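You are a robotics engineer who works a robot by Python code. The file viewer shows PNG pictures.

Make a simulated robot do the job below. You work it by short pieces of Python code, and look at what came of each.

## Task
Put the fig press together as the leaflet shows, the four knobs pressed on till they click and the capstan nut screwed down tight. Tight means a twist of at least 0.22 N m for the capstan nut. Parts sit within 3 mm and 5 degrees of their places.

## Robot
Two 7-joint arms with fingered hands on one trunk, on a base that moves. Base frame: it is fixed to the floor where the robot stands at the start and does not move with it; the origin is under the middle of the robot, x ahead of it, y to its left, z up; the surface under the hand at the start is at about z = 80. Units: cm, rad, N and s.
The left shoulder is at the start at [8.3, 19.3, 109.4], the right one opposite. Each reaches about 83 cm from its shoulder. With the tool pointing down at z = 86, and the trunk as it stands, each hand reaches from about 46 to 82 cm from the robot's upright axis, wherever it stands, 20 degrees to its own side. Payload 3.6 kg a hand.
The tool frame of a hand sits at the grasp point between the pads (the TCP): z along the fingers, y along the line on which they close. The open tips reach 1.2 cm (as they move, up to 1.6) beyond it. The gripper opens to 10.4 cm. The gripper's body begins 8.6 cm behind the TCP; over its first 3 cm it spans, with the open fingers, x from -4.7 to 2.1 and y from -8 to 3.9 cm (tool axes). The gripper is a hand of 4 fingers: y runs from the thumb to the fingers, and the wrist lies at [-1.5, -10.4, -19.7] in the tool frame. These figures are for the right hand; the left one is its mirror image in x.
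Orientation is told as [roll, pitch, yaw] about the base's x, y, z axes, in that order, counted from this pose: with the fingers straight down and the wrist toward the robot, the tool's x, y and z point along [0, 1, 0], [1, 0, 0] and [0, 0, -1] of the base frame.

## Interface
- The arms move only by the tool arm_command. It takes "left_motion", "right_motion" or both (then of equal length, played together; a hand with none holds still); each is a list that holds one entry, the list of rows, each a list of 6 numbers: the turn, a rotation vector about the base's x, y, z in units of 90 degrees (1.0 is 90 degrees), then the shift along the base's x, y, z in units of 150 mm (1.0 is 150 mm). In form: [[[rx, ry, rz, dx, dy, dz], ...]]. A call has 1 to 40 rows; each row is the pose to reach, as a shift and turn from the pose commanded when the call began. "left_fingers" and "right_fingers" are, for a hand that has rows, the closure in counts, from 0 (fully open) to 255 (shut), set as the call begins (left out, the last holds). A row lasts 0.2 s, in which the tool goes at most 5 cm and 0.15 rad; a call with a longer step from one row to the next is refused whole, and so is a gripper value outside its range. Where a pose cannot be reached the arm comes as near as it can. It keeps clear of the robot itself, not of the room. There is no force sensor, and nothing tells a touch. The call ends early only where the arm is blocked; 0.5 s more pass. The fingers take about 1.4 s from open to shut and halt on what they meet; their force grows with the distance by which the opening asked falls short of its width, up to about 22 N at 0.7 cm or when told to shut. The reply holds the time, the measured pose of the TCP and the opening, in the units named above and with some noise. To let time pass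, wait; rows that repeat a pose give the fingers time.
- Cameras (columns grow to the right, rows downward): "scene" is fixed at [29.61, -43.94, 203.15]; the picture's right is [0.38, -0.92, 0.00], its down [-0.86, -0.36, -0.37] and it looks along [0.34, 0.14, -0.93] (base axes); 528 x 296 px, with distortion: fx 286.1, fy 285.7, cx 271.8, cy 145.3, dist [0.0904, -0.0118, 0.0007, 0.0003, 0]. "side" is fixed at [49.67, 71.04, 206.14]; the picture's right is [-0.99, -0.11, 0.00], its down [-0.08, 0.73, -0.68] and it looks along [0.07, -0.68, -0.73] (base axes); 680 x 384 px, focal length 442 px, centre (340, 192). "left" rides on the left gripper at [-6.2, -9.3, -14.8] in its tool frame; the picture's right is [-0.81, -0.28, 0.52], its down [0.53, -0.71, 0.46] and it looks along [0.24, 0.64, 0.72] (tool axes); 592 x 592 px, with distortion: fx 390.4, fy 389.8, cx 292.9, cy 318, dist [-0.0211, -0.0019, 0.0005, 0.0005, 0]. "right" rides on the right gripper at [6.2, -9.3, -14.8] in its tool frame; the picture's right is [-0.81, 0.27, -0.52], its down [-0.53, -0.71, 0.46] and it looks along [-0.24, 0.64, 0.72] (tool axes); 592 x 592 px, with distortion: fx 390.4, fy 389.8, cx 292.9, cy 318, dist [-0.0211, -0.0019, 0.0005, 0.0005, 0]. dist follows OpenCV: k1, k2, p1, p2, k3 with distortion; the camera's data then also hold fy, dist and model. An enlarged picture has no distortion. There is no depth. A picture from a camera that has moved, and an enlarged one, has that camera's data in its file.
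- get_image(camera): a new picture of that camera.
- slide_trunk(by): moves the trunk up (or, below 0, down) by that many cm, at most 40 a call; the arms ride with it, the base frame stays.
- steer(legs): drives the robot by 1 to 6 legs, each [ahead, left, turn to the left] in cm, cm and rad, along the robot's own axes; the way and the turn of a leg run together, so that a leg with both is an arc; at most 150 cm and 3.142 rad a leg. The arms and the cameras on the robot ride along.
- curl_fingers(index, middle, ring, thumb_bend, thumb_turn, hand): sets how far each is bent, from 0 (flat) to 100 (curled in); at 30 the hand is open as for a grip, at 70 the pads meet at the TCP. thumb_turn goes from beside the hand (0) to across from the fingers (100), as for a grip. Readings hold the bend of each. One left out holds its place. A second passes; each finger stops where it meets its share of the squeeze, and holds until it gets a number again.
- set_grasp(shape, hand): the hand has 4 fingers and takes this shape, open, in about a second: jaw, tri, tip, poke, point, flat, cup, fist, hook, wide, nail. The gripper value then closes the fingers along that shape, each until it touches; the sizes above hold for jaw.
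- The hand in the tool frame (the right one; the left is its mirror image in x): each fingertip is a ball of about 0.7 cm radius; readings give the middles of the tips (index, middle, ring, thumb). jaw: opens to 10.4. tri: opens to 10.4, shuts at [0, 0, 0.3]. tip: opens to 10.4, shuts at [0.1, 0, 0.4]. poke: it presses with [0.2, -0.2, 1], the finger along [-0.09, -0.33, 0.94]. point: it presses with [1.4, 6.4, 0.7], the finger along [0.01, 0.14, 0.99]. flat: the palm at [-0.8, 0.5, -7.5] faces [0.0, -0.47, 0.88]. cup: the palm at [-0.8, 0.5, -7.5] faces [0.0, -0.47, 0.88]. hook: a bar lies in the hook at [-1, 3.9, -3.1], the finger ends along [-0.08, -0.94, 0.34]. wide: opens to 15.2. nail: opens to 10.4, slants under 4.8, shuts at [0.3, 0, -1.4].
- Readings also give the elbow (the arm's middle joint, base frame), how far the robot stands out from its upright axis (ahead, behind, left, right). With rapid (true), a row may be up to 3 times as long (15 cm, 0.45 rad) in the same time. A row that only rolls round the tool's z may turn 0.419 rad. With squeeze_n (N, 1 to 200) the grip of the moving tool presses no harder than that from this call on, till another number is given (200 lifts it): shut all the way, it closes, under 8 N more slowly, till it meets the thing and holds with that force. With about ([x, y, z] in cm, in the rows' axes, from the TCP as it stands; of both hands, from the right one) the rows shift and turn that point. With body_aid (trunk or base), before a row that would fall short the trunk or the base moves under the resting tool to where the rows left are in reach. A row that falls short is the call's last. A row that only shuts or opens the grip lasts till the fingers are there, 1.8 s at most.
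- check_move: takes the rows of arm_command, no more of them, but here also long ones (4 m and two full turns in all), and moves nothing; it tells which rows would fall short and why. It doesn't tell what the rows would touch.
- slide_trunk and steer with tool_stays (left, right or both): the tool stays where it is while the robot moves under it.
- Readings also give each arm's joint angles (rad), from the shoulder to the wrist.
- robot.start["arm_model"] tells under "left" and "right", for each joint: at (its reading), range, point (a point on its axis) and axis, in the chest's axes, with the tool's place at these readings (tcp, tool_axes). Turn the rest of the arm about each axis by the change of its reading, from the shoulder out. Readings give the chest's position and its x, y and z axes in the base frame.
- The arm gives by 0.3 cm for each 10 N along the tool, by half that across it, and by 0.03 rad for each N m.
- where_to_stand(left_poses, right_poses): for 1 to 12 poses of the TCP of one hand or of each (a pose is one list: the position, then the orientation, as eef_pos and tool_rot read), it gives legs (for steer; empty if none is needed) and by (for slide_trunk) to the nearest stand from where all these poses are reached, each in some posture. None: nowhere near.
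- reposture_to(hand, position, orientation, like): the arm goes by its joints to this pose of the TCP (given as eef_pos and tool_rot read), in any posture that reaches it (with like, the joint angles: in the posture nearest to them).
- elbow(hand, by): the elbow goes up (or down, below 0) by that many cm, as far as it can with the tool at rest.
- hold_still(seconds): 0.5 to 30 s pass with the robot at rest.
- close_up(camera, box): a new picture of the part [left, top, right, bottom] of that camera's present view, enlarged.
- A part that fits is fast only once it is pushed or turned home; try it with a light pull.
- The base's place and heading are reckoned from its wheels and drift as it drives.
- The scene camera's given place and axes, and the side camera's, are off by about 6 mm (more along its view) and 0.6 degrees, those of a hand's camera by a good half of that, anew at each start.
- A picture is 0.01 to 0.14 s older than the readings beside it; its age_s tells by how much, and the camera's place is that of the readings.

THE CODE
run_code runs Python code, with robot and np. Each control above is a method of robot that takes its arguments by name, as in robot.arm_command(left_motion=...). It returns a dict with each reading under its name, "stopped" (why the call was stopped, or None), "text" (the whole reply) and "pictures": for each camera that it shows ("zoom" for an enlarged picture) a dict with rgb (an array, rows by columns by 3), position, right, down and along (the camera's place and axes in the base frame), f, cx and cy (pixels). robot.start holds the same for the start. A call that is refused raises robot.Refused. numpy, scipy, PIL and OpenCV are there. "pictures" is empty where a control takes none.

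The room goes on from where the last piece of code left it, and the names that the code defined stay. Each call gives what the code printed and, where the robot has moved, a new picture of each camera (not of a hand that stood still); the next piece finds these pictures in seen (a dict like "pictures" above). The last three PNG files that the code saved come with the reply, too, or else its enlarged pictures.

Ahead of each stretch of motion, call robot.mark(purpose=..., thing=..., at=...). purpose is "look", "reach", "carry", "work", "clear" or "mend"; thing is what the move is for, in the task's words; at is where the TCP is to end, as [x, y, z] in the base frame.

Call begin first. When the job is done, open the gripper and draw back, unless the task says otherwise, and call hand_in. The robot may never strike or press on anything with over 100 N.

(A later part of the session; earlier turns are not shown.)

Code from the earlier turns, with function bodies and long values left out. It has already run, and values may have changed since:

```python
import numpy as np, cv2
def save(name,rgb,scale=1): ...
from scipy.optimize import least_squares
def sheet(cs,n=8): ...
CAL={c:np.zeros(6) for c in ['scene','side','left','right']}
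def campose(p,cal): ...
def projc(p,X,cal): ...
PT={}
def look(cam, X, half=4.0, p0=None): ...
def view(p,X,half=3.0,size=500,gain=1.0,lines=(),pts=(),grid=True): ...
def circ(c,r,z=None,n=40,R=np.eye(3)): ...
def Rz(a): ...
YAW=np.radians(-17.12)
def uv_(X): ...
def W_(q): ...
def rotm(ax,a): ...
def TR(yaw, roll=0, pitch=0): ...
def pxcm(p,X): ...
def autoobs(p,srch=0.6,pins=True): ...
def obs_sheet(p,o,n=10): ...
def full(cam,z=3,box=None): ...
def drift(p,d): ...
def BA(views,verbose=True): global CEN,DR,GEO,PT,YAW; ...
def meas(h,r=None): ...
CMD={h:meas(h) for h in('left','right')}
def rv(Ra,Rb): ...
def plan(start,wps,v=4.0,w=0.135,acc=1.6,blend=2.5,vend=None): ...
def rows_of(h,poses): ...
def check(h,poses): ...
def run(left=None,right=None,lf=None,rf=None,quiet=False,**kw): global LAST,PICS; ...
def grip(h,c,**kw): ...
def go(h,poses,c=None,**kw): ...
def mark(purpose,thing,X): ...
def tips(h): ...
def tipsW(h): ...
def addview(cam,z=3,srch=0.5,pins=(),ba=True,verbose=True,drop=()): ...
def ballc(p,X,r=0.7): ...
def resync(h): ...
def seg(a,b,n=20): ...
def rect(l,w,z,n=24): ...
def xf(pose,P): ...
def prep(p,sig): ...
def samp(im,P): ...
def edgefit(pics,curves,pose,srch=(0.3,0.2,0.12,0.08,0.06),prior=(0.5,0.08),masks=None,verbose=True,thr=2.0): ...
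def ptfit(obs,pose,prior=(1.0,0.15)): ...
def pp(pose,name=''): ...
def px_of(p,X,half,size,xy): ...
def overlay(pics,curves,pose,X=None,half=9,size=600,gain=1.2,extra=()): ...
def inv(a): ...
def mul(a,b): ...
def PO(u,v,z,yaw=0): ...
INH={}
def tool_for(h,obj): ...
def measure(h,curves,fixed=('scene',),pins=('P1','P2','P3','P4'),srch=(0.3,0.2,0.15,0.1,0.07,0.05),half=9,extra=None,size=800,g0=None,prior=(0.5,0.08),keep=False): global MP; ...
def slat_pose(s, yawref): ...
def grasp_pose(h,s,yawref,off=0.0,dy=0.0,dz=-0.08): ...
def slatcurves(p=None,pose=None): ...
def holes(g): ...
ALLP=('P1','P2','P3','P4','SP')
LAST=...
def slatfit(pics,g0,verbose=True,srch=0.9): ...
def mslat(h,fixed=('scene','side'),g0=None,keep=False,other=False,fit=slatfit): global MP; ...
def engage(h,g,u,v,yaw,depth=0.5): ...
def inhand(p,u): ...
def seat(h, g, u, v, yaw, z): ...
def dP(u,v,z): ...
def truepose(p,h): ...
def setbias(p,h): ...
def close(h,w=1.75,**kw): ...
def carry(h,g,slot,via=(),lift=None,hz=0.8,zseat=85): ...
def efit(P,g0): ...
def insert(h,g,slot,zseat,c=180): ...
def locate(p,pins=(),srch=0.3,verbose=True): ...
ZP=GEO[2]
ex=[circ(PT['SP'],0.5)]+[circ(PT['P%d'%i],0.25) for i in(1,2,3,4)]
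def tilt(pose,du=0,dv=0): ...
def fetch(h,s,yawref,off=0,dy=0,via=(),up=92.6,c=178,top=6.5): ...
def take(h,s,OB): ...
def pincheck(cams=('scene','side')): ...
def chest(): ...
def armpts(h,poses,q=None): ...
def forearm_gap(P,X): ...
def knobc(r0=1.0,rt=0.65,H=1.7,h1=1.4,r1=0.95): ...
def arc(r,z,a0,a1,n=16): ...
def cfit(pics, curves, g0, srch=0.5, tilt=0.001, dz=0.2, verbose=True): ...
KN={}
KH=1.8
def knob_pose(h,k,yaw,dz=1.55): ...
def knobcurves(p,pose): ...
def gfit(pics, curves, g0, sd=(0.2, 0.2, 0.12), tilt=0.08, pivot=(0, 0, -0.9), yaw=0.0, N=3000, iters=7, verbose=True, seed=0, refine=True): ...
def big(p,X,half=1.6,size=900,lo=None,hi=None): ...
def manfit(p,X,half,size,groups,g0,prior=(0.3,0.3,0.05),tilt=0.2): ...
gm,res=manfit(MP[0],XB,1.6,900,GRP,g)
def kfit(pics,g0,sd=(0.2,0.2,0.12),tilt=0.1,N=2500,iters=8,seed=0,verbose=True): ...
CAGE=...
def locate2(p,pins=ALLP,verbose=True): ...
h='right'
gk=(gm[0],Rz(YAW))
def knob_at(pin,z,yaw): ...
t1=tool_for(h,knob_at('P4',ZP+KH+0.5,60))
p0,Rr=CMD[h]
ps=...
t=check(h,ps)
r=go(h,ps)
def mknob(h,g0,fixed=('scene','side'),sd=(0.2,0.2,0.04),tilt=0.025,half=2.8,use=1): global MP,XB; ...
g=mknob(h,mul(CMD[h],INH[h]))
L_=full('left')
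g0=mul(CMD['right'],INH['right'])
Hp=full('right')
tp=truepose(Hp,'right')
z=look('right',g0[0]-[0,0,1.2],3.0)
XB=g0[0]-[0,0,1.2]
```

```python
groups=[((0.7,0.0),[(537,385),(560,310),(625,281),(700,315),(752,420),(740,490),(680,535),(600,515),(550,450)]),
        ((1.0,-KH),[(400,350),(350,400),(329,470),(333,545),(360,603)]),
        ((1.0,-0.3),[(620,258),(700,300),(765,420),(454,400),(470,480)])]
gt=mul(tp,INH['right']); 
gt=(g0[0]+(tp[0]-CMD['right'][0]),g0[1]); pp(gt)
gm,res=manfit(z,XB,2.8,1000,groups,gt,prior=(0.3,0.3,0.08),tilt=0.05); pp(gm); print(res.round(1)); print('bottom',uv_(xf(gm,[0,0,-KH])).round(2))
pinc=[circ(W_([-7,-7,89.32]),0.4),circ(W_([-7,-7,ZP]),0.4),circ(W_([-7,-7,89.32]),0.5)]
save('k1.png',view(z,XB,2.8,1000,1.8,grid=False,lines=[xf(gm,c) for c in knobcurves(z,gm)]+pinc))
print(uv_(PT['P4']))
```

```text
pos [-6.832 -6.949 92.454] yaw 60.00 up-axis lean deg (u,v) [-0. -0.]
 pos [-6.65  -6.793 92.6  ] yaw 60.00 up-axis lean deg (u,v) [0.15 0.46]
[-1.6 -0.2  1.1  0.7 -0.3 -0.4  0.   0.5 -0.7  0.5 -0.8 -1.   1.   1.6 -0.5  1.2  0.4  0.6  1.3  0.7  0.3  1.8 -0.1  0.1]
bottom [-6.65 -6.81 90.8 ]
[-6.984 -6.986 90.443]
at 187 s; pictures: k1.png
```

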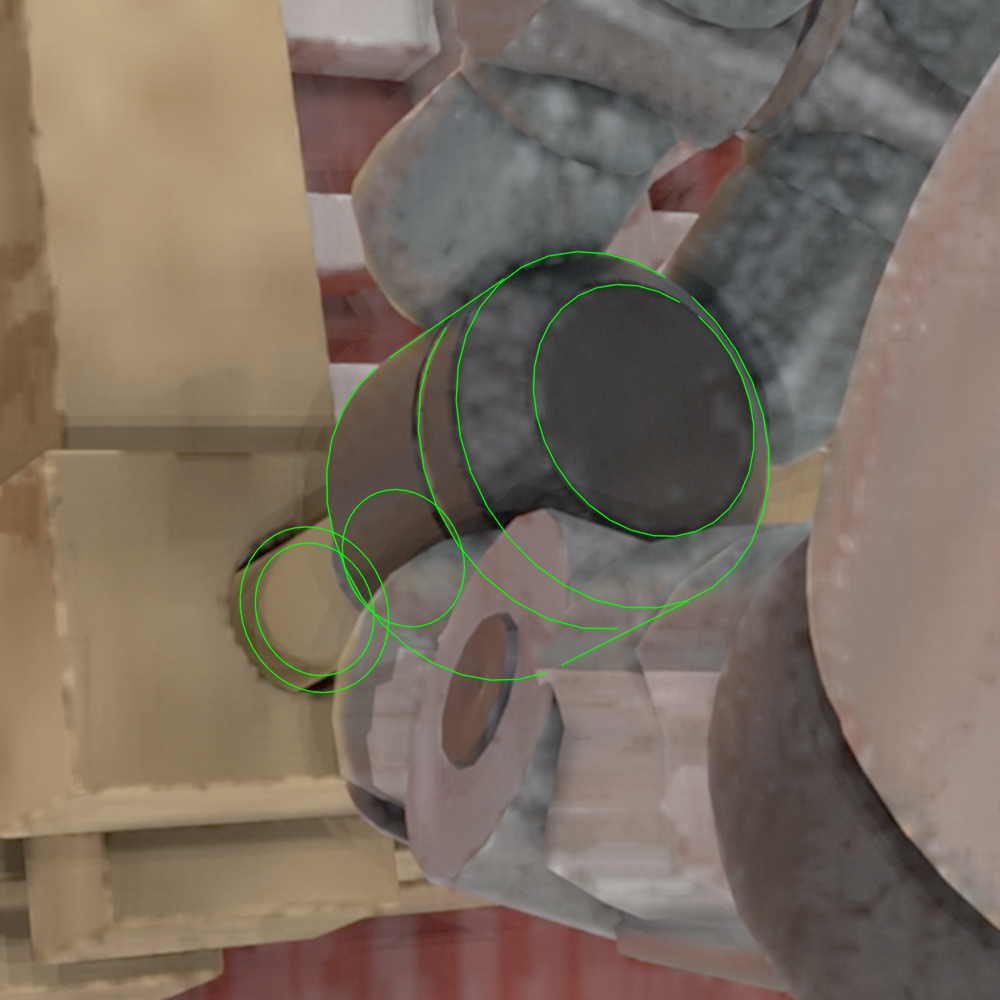

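```python
print(uv_(CMD['right'][0]),uv_(tp[0]))
zs=look('side',XB,3); zc=look('scene',XB,3)
ims=[]
for p in(zs,zc):
    ims.append(view(p,XB,2.8,620,1.8,grid=False))
    ims.append(view(p,XB,2.8,620,1.8,grid=False,lines=[xf(gm,c) for c in knobcurves(p,gm)]+pinc+CAGE))
    ims.append(view(p,XB,2.8,620,1.8,grid=False,lines=[xf(g,c) for c in knobcurves(p,g)]+pinc+CAGE))
save('k1.png',sheet(ims,3))
```

```text
[-6.923 -6.818 92.626] [-6.771 -6.781 92.335]
at 187 s; pictures: k1.png
```

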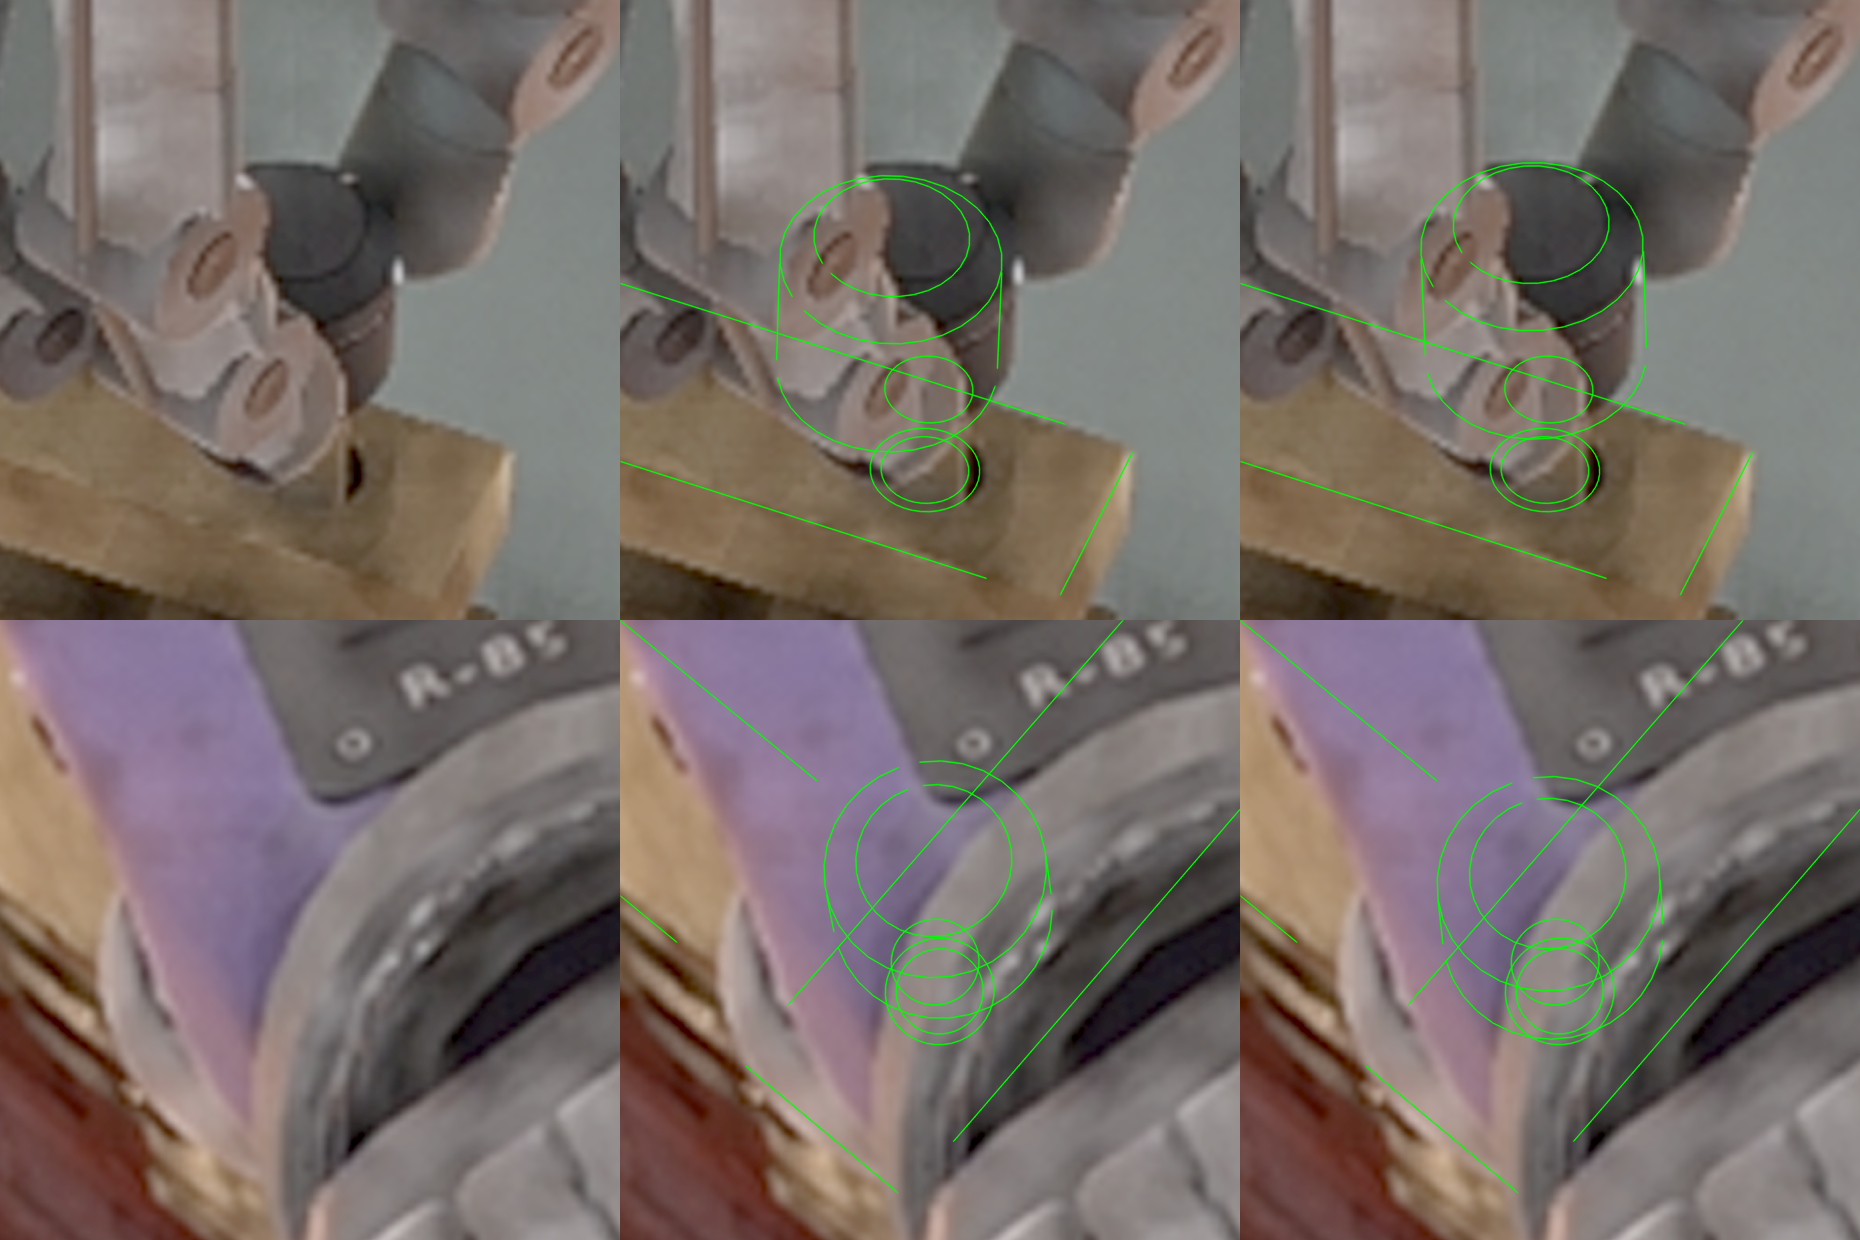

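```python
gt=(W_([-6.77,-6.85,92.75]),g0[1])
gm,res=manfit(z,XB,2.8,1000,groups,gt,prior=(0.3,0.3,0.01),tilt=0.03); pp(gm); print(res.round(1)); b=uv_(xf(gm,[0,0,-KH])); print('bottom',b.round(2))
d=np.r_[uv_(PT['P4'])[:2]-b[:2],0]; print(d)
INH['right']=mul(inv(CMD['right']),gm)
p0,R=CMD['right']
p1=p0+dP(d[0],d[1],-0.25); p2=p0+dP(d[0],d[1],-1.0)
mark('carry','knob',p2)
r=go('right',plan(CMD['right'],[(p1,R,0.4,0.1),(p2,R,0.3)]))
Hp=full('right'); o=locate2(Hp); tp=truepose(Hp,'right'); print('hand offset',((tp[0]-CMD['right'][0])@Rz(YAW)).round(2))
ge=mul(CMD['right'],INH['right']); pp(ge)
z=look('right',ge[0]-[0,0,1.2],3.0); z['dv']=Hp.get('dv',0); XB=ge[0]-[0,0,1.2]; zs=look('side',XB,3)
save('k1.png',sheet([view(p,XB,2.8,800,1.8,grid=False,lines=[xf(ge,c) for c in knobcurves(p,ge)]+pinc) for p in(z,zs)],2))
```

```text
pos [-6.746 -6.839 92.748] yaw 60.00 up-axis lean deg (u,v) [0.01 0.74]
[-1.7 -0.5  0.7  0.1 -1.2 -1.3 -0.4  0.4 -0.7  0.7 -0.9 -1.5  0.3  0.6 -1.   0.6 -0.5  0.2  0.9  0.1 -0.  -0.2 -0.4  0.1]
bottom [-6.75 -6.86 90.95]
[-0.237 -0.124  0.   ]
right n=4 t=188.6 pos(press) [-7.11 -6.96 91.41] err [ 0.05 -0.02 -0.22] rot err mrad [-4. -0. -3.] w 1.07 q [ 1.45  0.99 -1.37  2.32  1.   -0.96  0.31]
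NOTE ["right joints allow a turn about the tool's z of: [1.222, -3.665]"]
landmarks {'plate': 0.8, 'nut': 0.1, 'wash': 1.1, 'P3': 0.2} dv [-0.02  0.07  0.03] [-0.3  1.5  1.7]
cage edges 113/121 dv [-0.04  0.06  0.01] [-0.1  1.8  1.8]
hand offset [ 0.05 -0.06 -0.26]
 pos [-6.984 -6.963 91.748] yaw 60.00 up-axis lean deg (u,v) [0.01 0.74]
at 189 s; pictures: scene, right, side, k1.png
```

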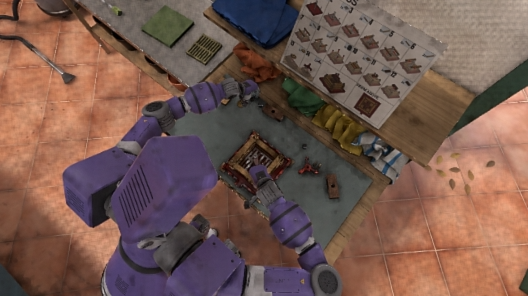

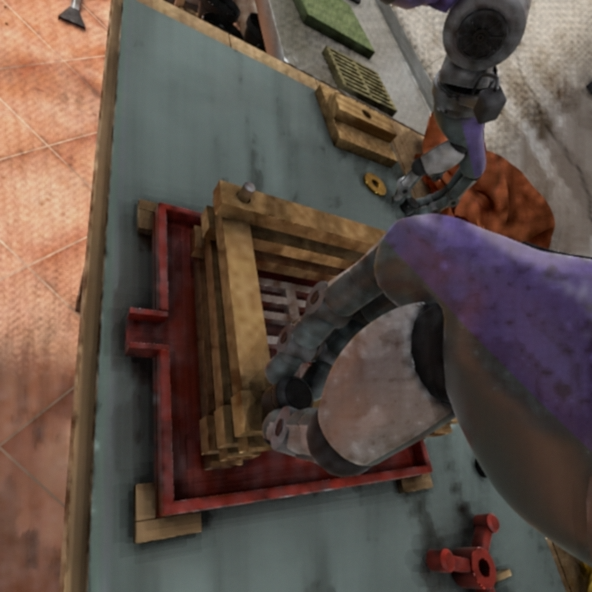

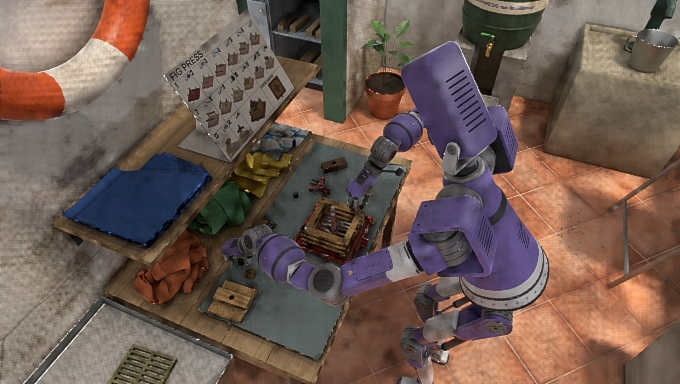

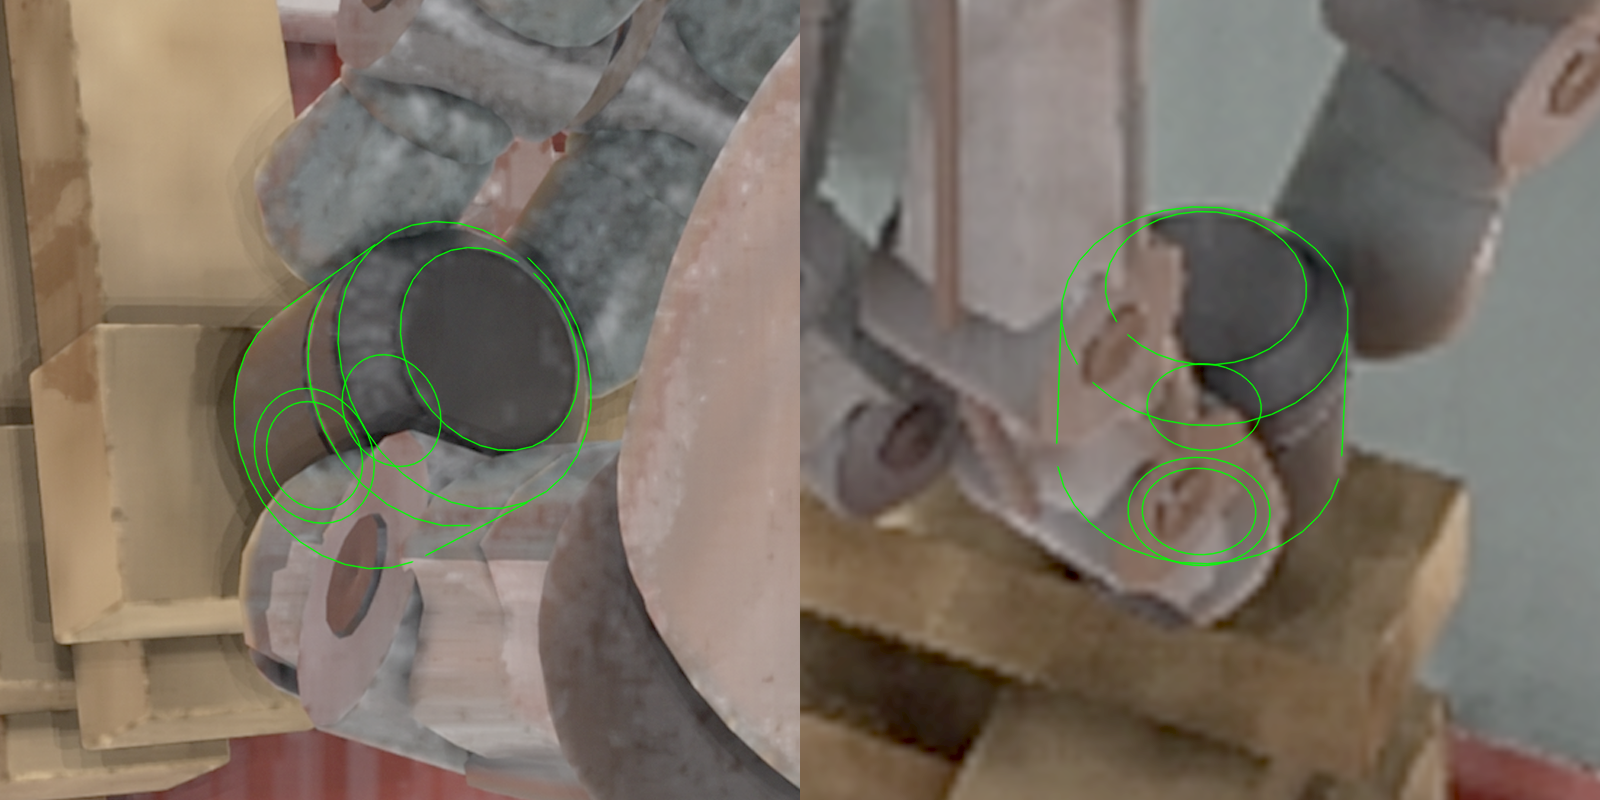

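```python
def kshow(h,ge,name='k1.png',cams=('side',),pin='P4'):
    global z,zs,XB,tp
    Hp=full(h); o=locate2(Hp,verbose=False); tp=truepose(Hp,h); print('hand offset',((tp[0]-CMD[h][0])@Rz(YAW)).round(2),'true tcp',uv_(tp[0]).round(2))
    XB=ge[0]-[0,0,1.2]; z=look(h,XB,3.0); z['dv']=Hp.get('dv',0); zs=[look(c,XB,3) for c in cams]
    pc=[circ(np.r_[PT[pin][:2],89.32],0.4),circ(np.r_[PT[pin][:2],ZP],0.4)]
    save(name,sheet([view(p,XB,2.8,800 if len(cams)<2 else 640,1.8,grid=False,lines=[xf(ge,c) for c in knobcurves(p,ge)]+pc+CAGE) for p in [z]+zs],1+len(zs)))
p0,R=CMD['right']
p2=p0+dP(0.02,0.0,-1.15)
mark('work','knob',p2)
r=go('right',plan(CMD['right'],[(p2,R,0.3)]))
print(r['right_fingertips'])
kshow('right',knob_at('P4',91.12,60))
```

```text
right n=4 t=189.7 pos(press) [-7.03 -6.92 90.63] err [0.11 0.03 0.15] rot err mrad [ 0. -4. -2.] w 1.13 q [ 1.43  0.99 -1.38  2.31  0.98 -0.95  0.31]
NOTE ["right joints allow a turn about the tool's z of: [1.222, -3.665]"]
[[0.89, 0.95, 0.46], [-1.02, 1.12, 0.31], [-2.55, -0.41, -6.48], [0.13, -1.43, 0.2]]
hand offset [0.07 0.1  0.06] true tcp [-7.07 -6.84 90.54]
at 190 s; pictures: scene, right, side, k1.png
```

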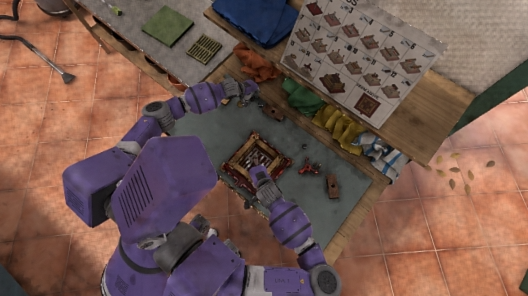

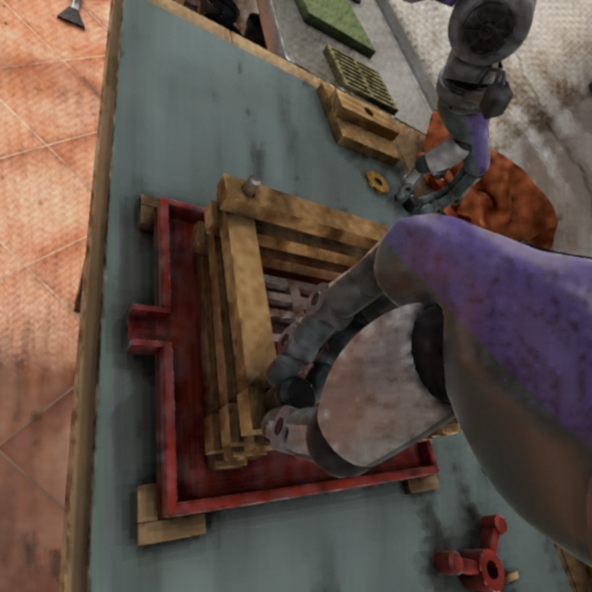

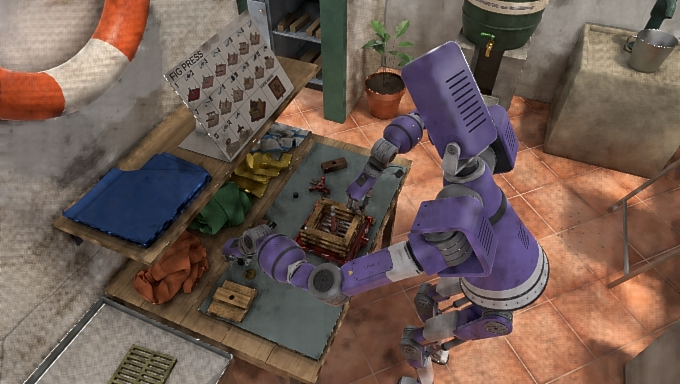

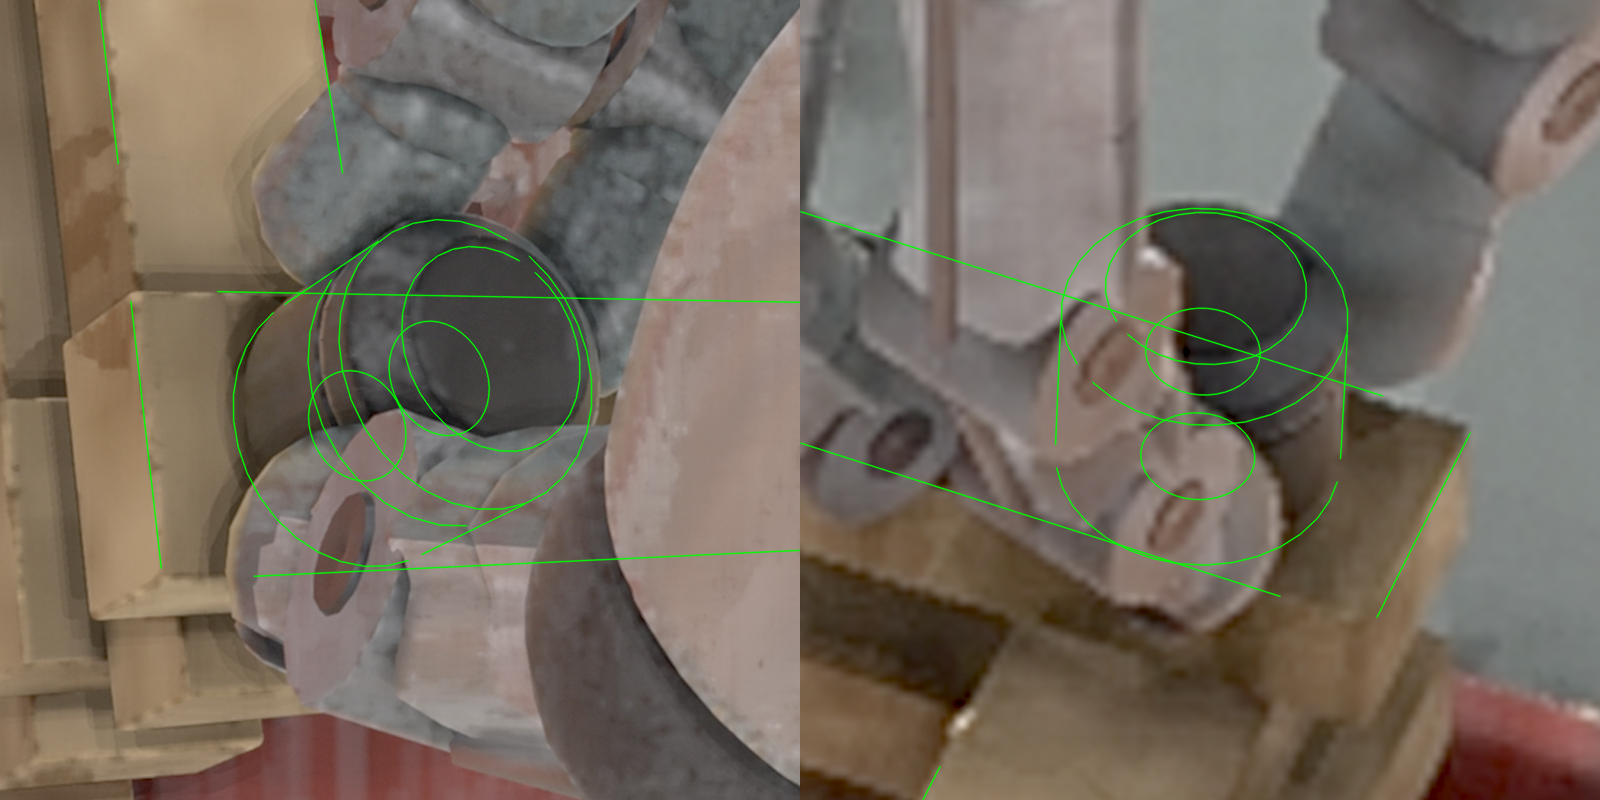

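```python
p0,R=CMD['right']
p2=p0+dP(0,0,1.05)
mark('work','knob',p2)
r=go('right',plan(CMD['right'],[(p2,R,0.25)]),c=255,squeeze_n=4)
print(r['right_fingertips'])
kshow('right',knob_at('P4',91.25,60))
```

```text
right n=5 t=191.2 pos(press) [-7.01 -7.02 91.24] err [ 0.13 -0.08 -0.29] rot err mrad [-3.  3. -5.] w 1.06 q [ 1.44  0.99 -1.37  2.32  1.   -0.96  0.31]
NOTE ["right joints allow a turn about the tool's z of: [1.222, -3.665]"]
[[0.93, 1.06, 0.39], [-0.94, 1.25, 0.47], [-2.45, -0.56, -6.44], [0.1, -1.48, 0.29]]
hand offset [ 0.12  0.03 -0.34] true tcp [-7.02 -6.91 91.19]
at 191 s; pictures: scene, right, side, k1.png
```

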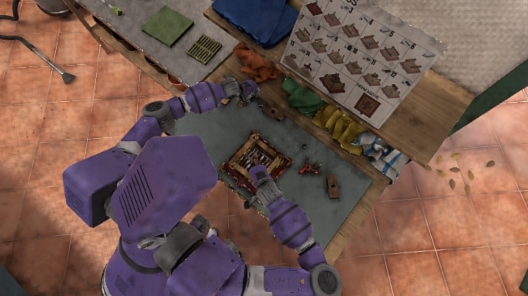

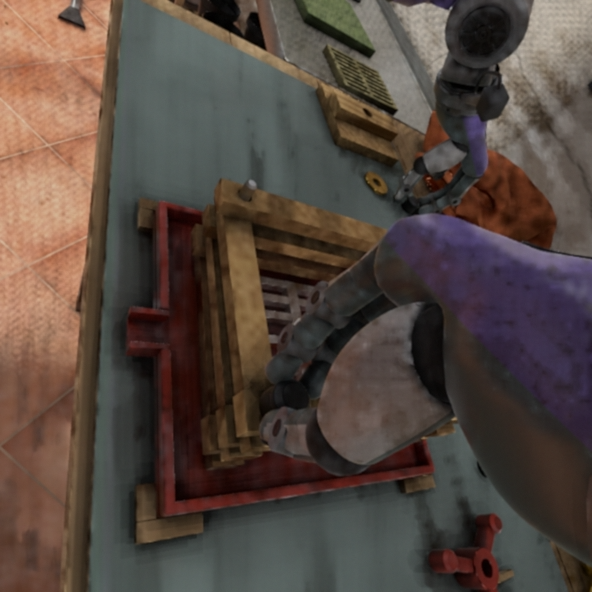

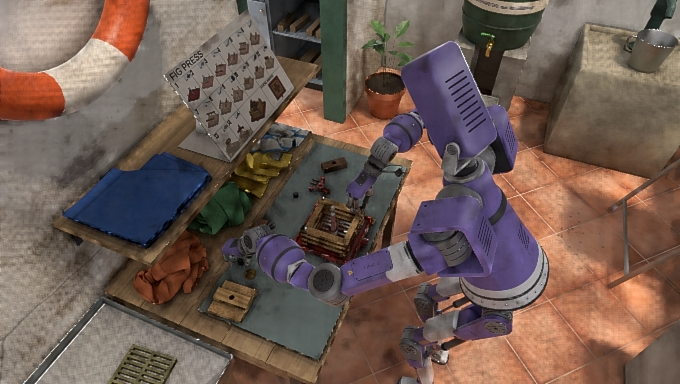

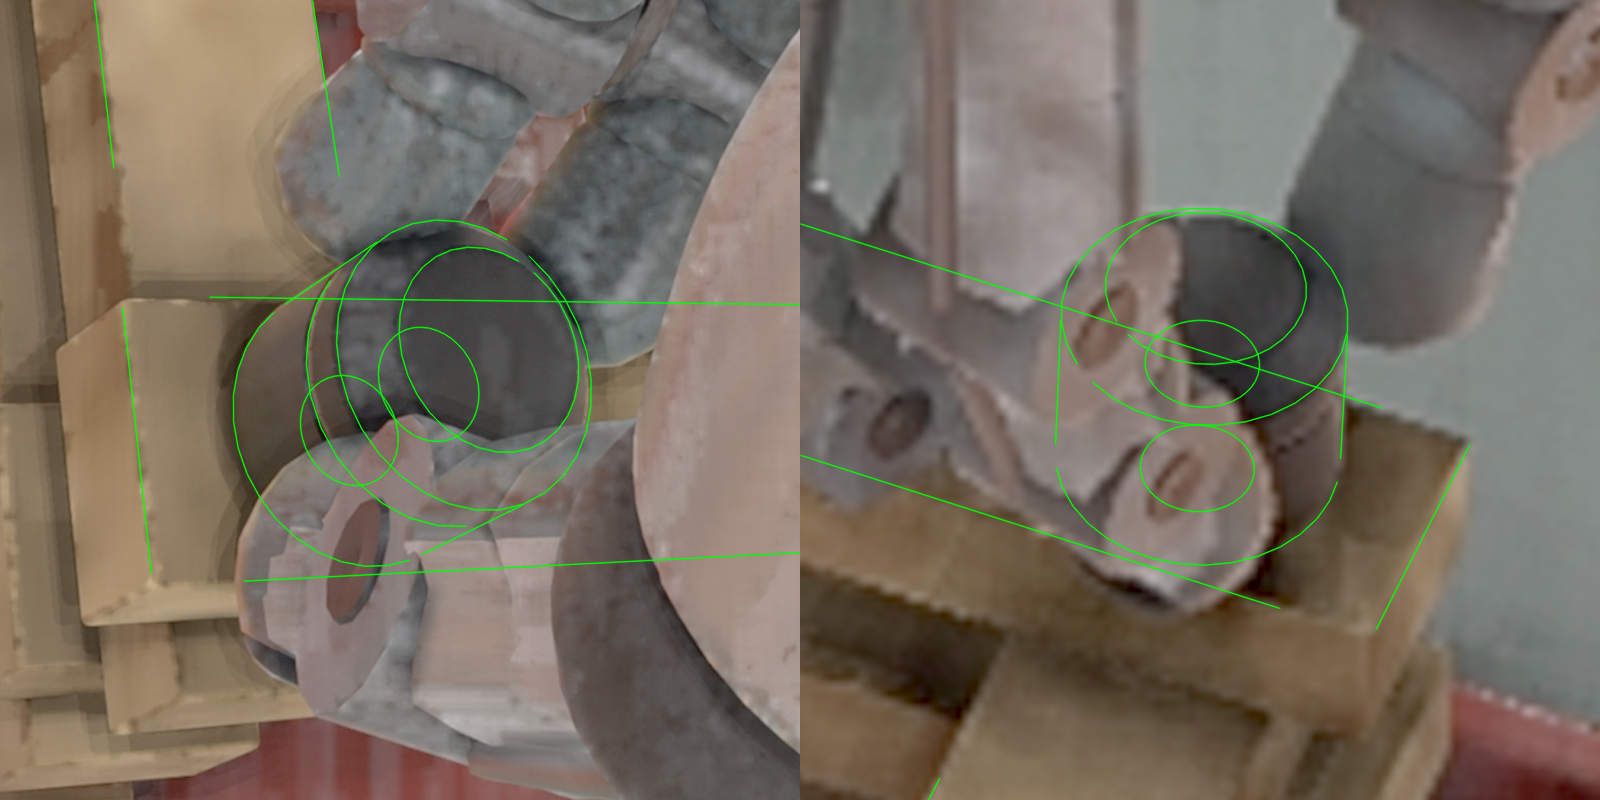

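```python
ZS0=zs[0]; ZH0=z
p0,R=CMD['right']
p1=p0+dP(-0.05,0.0,1.55)
mark('work','knob',p1)
r=go('right',plan(CMD['right'],[(p1,R,0.45)]),c=255,squeeze_n=4)
print(r['right_fingertips'])
kshow('right',knob_at('P4',91.2,60))
```

```text
right n=4 t=192.5 pos(press) [-7.18 -6.97 93.01] err [ 0.01 -0.03 -0.07] rot err mrad [-4.  1. -2.] w 0.02 q [ 1.48  1.   -1.34  2.34  1.04 -0.99  0.32]
NOTE ["right joints allow a turn about the tool's z of: [1.222, -3.665]"]
[[0.94, 0.52, 0.59], [-0.9, 0.73, 0.41], [-2.59, -0.73, -5.72], [0.04, -0.99, 0.27]]
hand offset [-0.09  0.07 -0.11] true tcp [-7.28 -6.87 92.97]
at 192 s; pictures: scene, right, side, k1.png
```

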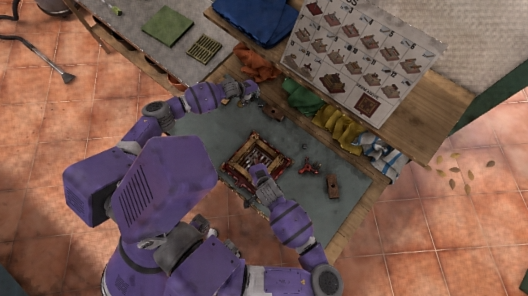

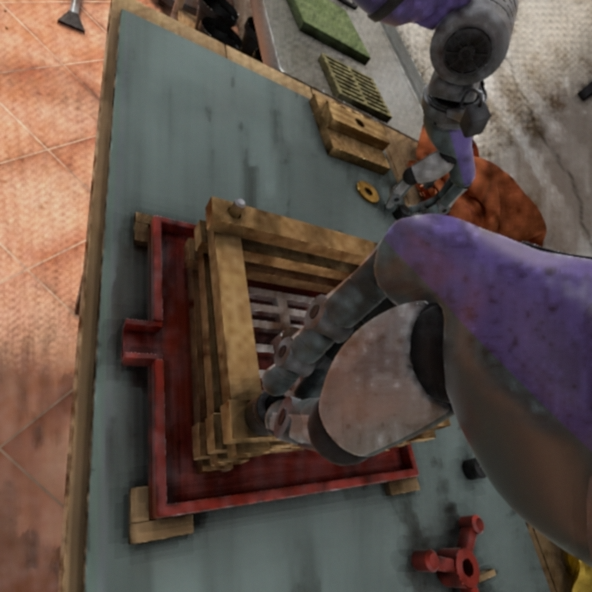

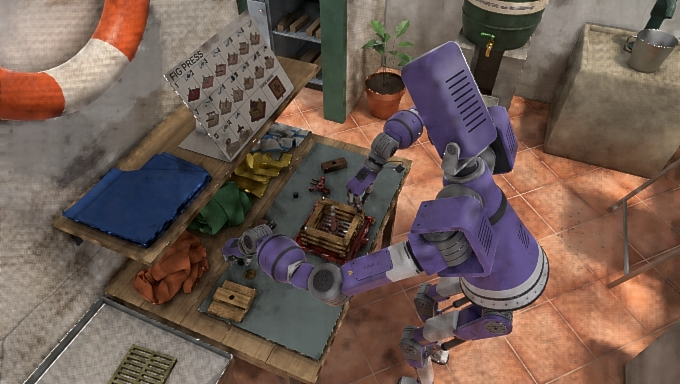

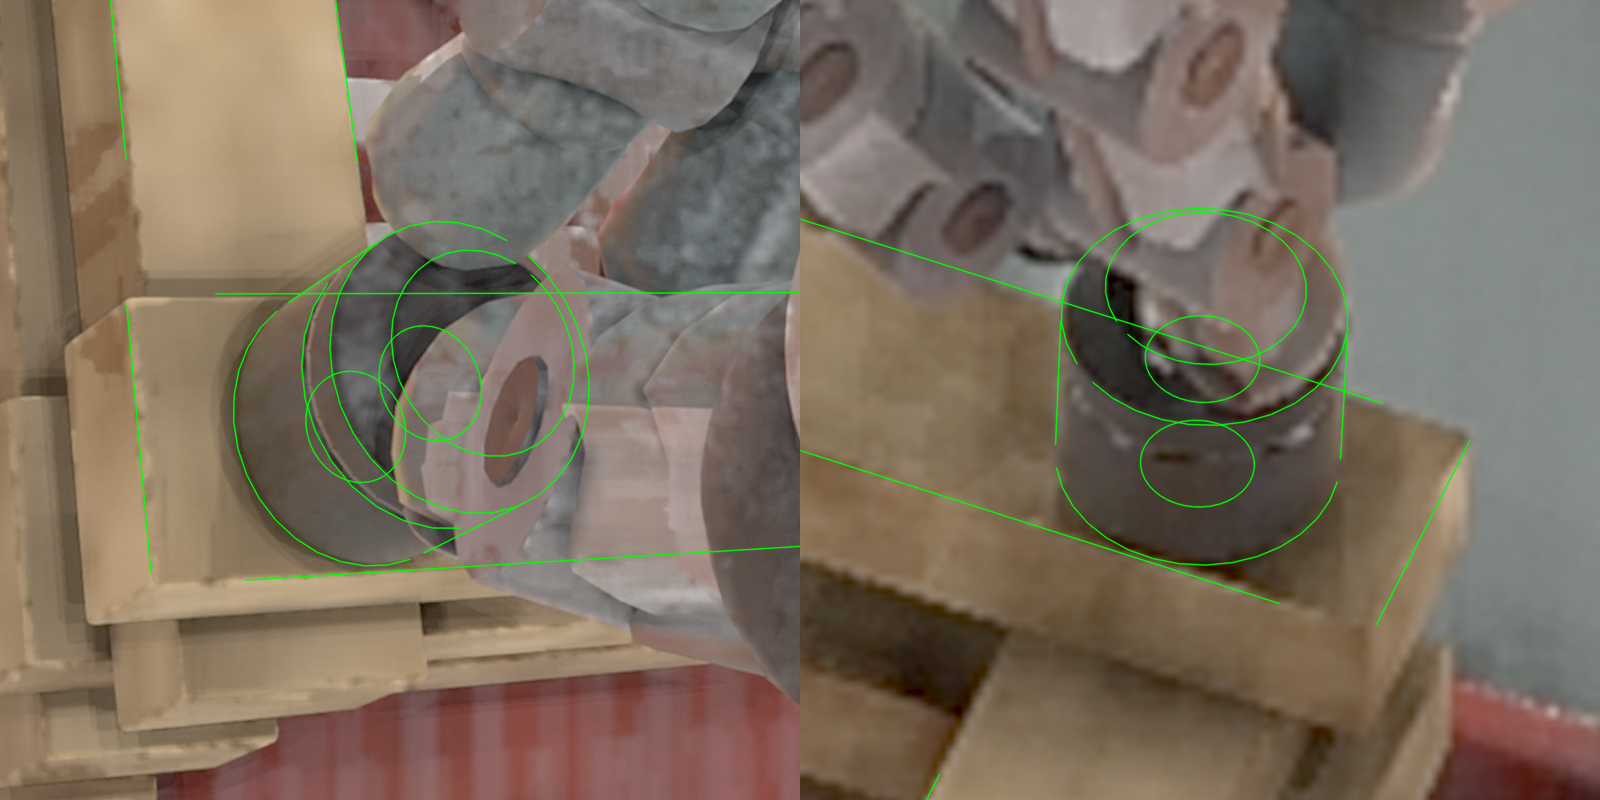

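```python
ZS0=zs[0]; ZH0=z
p0,R=CMD['right']
p1=p0+dP(0.28,0.08,-0.5); p2=p0+dP(0.28,0.08,-1.85)
mark('work','knob',p2)
r=go('right',plan(CMD['right'],[(p1,R,0.5,0.2),(p2,R,0.4)]),c=255,squeeze_n=200)
print(r['right_fingertips'])
kshow('right',knob_at('P4',91.2,60))
```

```text
right n=5 t=194.0 pos(press) [-6.9  -6.63 92.43] err [0.01 0.23 1.2 ] rot err mrad [ 1. -5.  1.] w 0.02 q [ 1.46  0.98 -1.35  2.32  1.03 -0.98  0.3 ]
NOTE ["right joints allow a turn about the tool's z of: [1.222, -3.665]"]
[[0.89, 0.14, 0.46], [-0.95, 0.15, 0.3], [-2.49, -0.62, -6.24], [0.02, -0.4, 0.18]]
hand offset [-0.06  0.36  1.26] true tcp [-6.97 -6.51 92.49]
at 194 s; pictures: scene, right, side, k1.png
```

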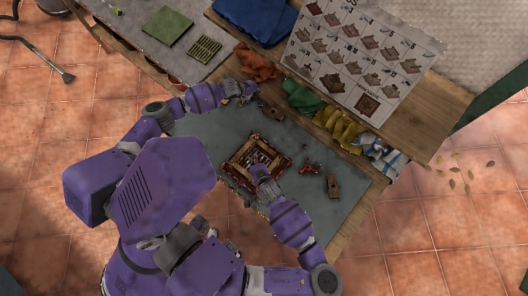

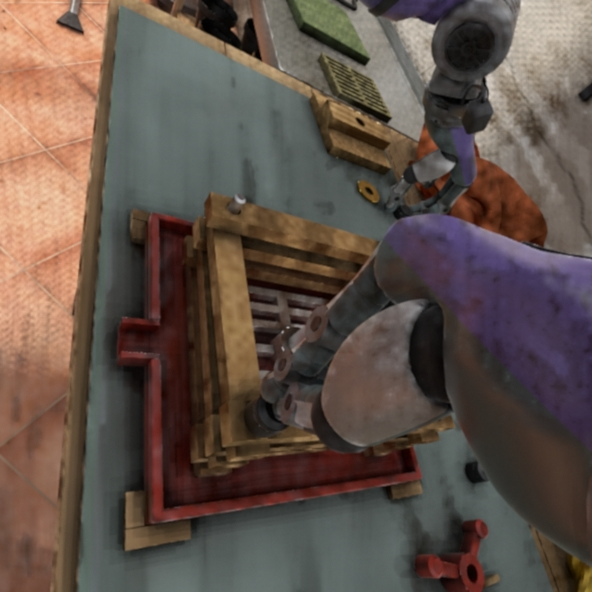

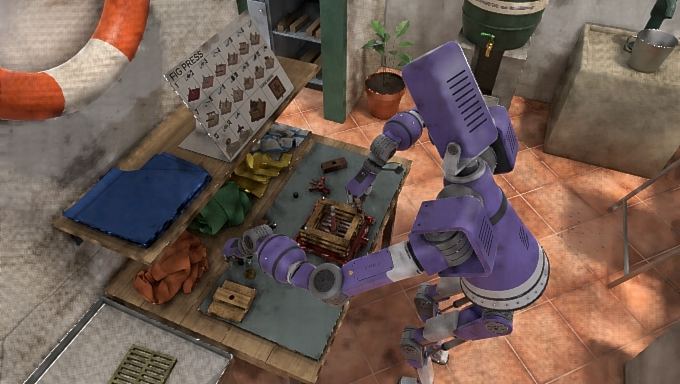

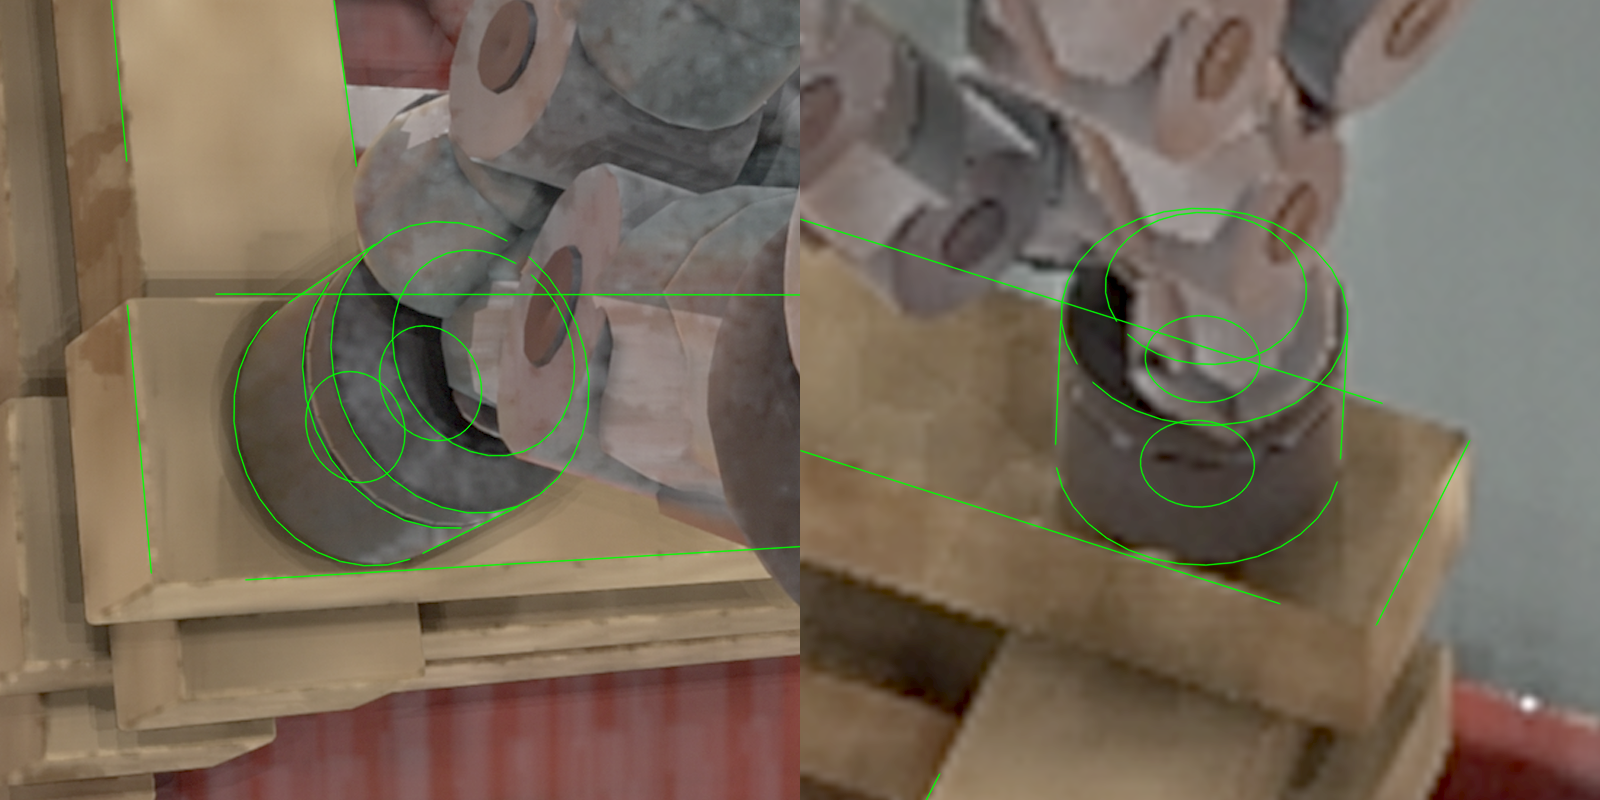

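```python
KSEAT=91.2
p0,R=CMD['right']
Xk,Rk=knob_pose('right','k3',0,dz=1.65)
print(uv_(Xk))
wp=[(p0+dP(0,0,4.0),R,2.5,1.5),(W_([9,-10,96]),TR(22),4.0,4),(Xk+dP(-0.3,0,7.5),Rk,4.0,2.5),(Xk+dP(0,0,4.0),Rk,2.0)]
P=plan(CMD['right'],wp,acc=2.0); print(len(P),check('right',P)[:80])
mark('reach','knob',Xk)
r=run(right=P,left=[CMD['left']],rf=176,lf=255)
print(r['left_fingertips'])
Hr=full('right'); locate2(Hr); setbias(Hr,'right')
zr=look('right',KN['k3'][0],3); zr['dv']=Hr.get('dv',0)
Hl=full('left'); locate2(Hl); setbias(Hl,'left')
zl=look('left',KN['k1'][0],3); zl['dv']=Hl.get('dv',0)
XR=KN['k3'][0]-[0,0,0.9]; XL=KN['k1'][0]-[0,0,0.9]
save('k1.png',np.hstack([view(zl,XL,2.4,900,1.8,grid=False,lines=[xf(KN['k1'],c) for c in knobcurves(zl,KN['k1'])]),view(zr,XR,2.4,900,1.8,grid=False,lines=[xf(KN['k3'],c) for c in knobcurves(zr,KN['k3'])])]))
```

```text
[ 20.305 -11.024  82.867]
13 every row is in reach
right fingertips at the last pose, as now bent (base frame
left n=13 t=197.1 pos(press) [23.44 23.12 82.64] err [-0.05 -0.01  0.17] rot err mrad [ 0. -3.  1.] w 1.31 q [ 1.41  0.55 -1.1   1.04  0.77 -0.86  0.54]
right n=13 t=197.1 pos(press) [ 20.32 -11.1   86.6 ] err [ 0.01 -0.07 -0.27] rot err mrad [ 0. -0.  5.] w 3.1 q [ 1.53  0.48 -1.31  1.32  0.67 -1.08  0.94]
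NOTE ["left joints allow a turn about the tool's z of: [0.698, -1.222]", "right joints allow a turn about the tool's z of: [1.222, -1.222]"]
[[-0.86, 1.18, 0.39], [1.02, 0.9, 0.31], [2.48, -0.37, -6.58], [0.0, -1.52, 0.26]]
cage edges 0/0 dv [0. 0. 0.] [0. 0. 0.]
bias right [ 0.01 -0.07 -0.27] [ 0. -0.  5.]
landmarks {'blk1': 0.1, 'wash': 0.2} dv [-0.02 -0.05 -0.01] [ 0.7 -0.   1. ]
bias left [-0.01 -0.03  0.22] [ 0. -3. -0.]
at 197 s; pictures: scene, right, left, side, k1.png
```

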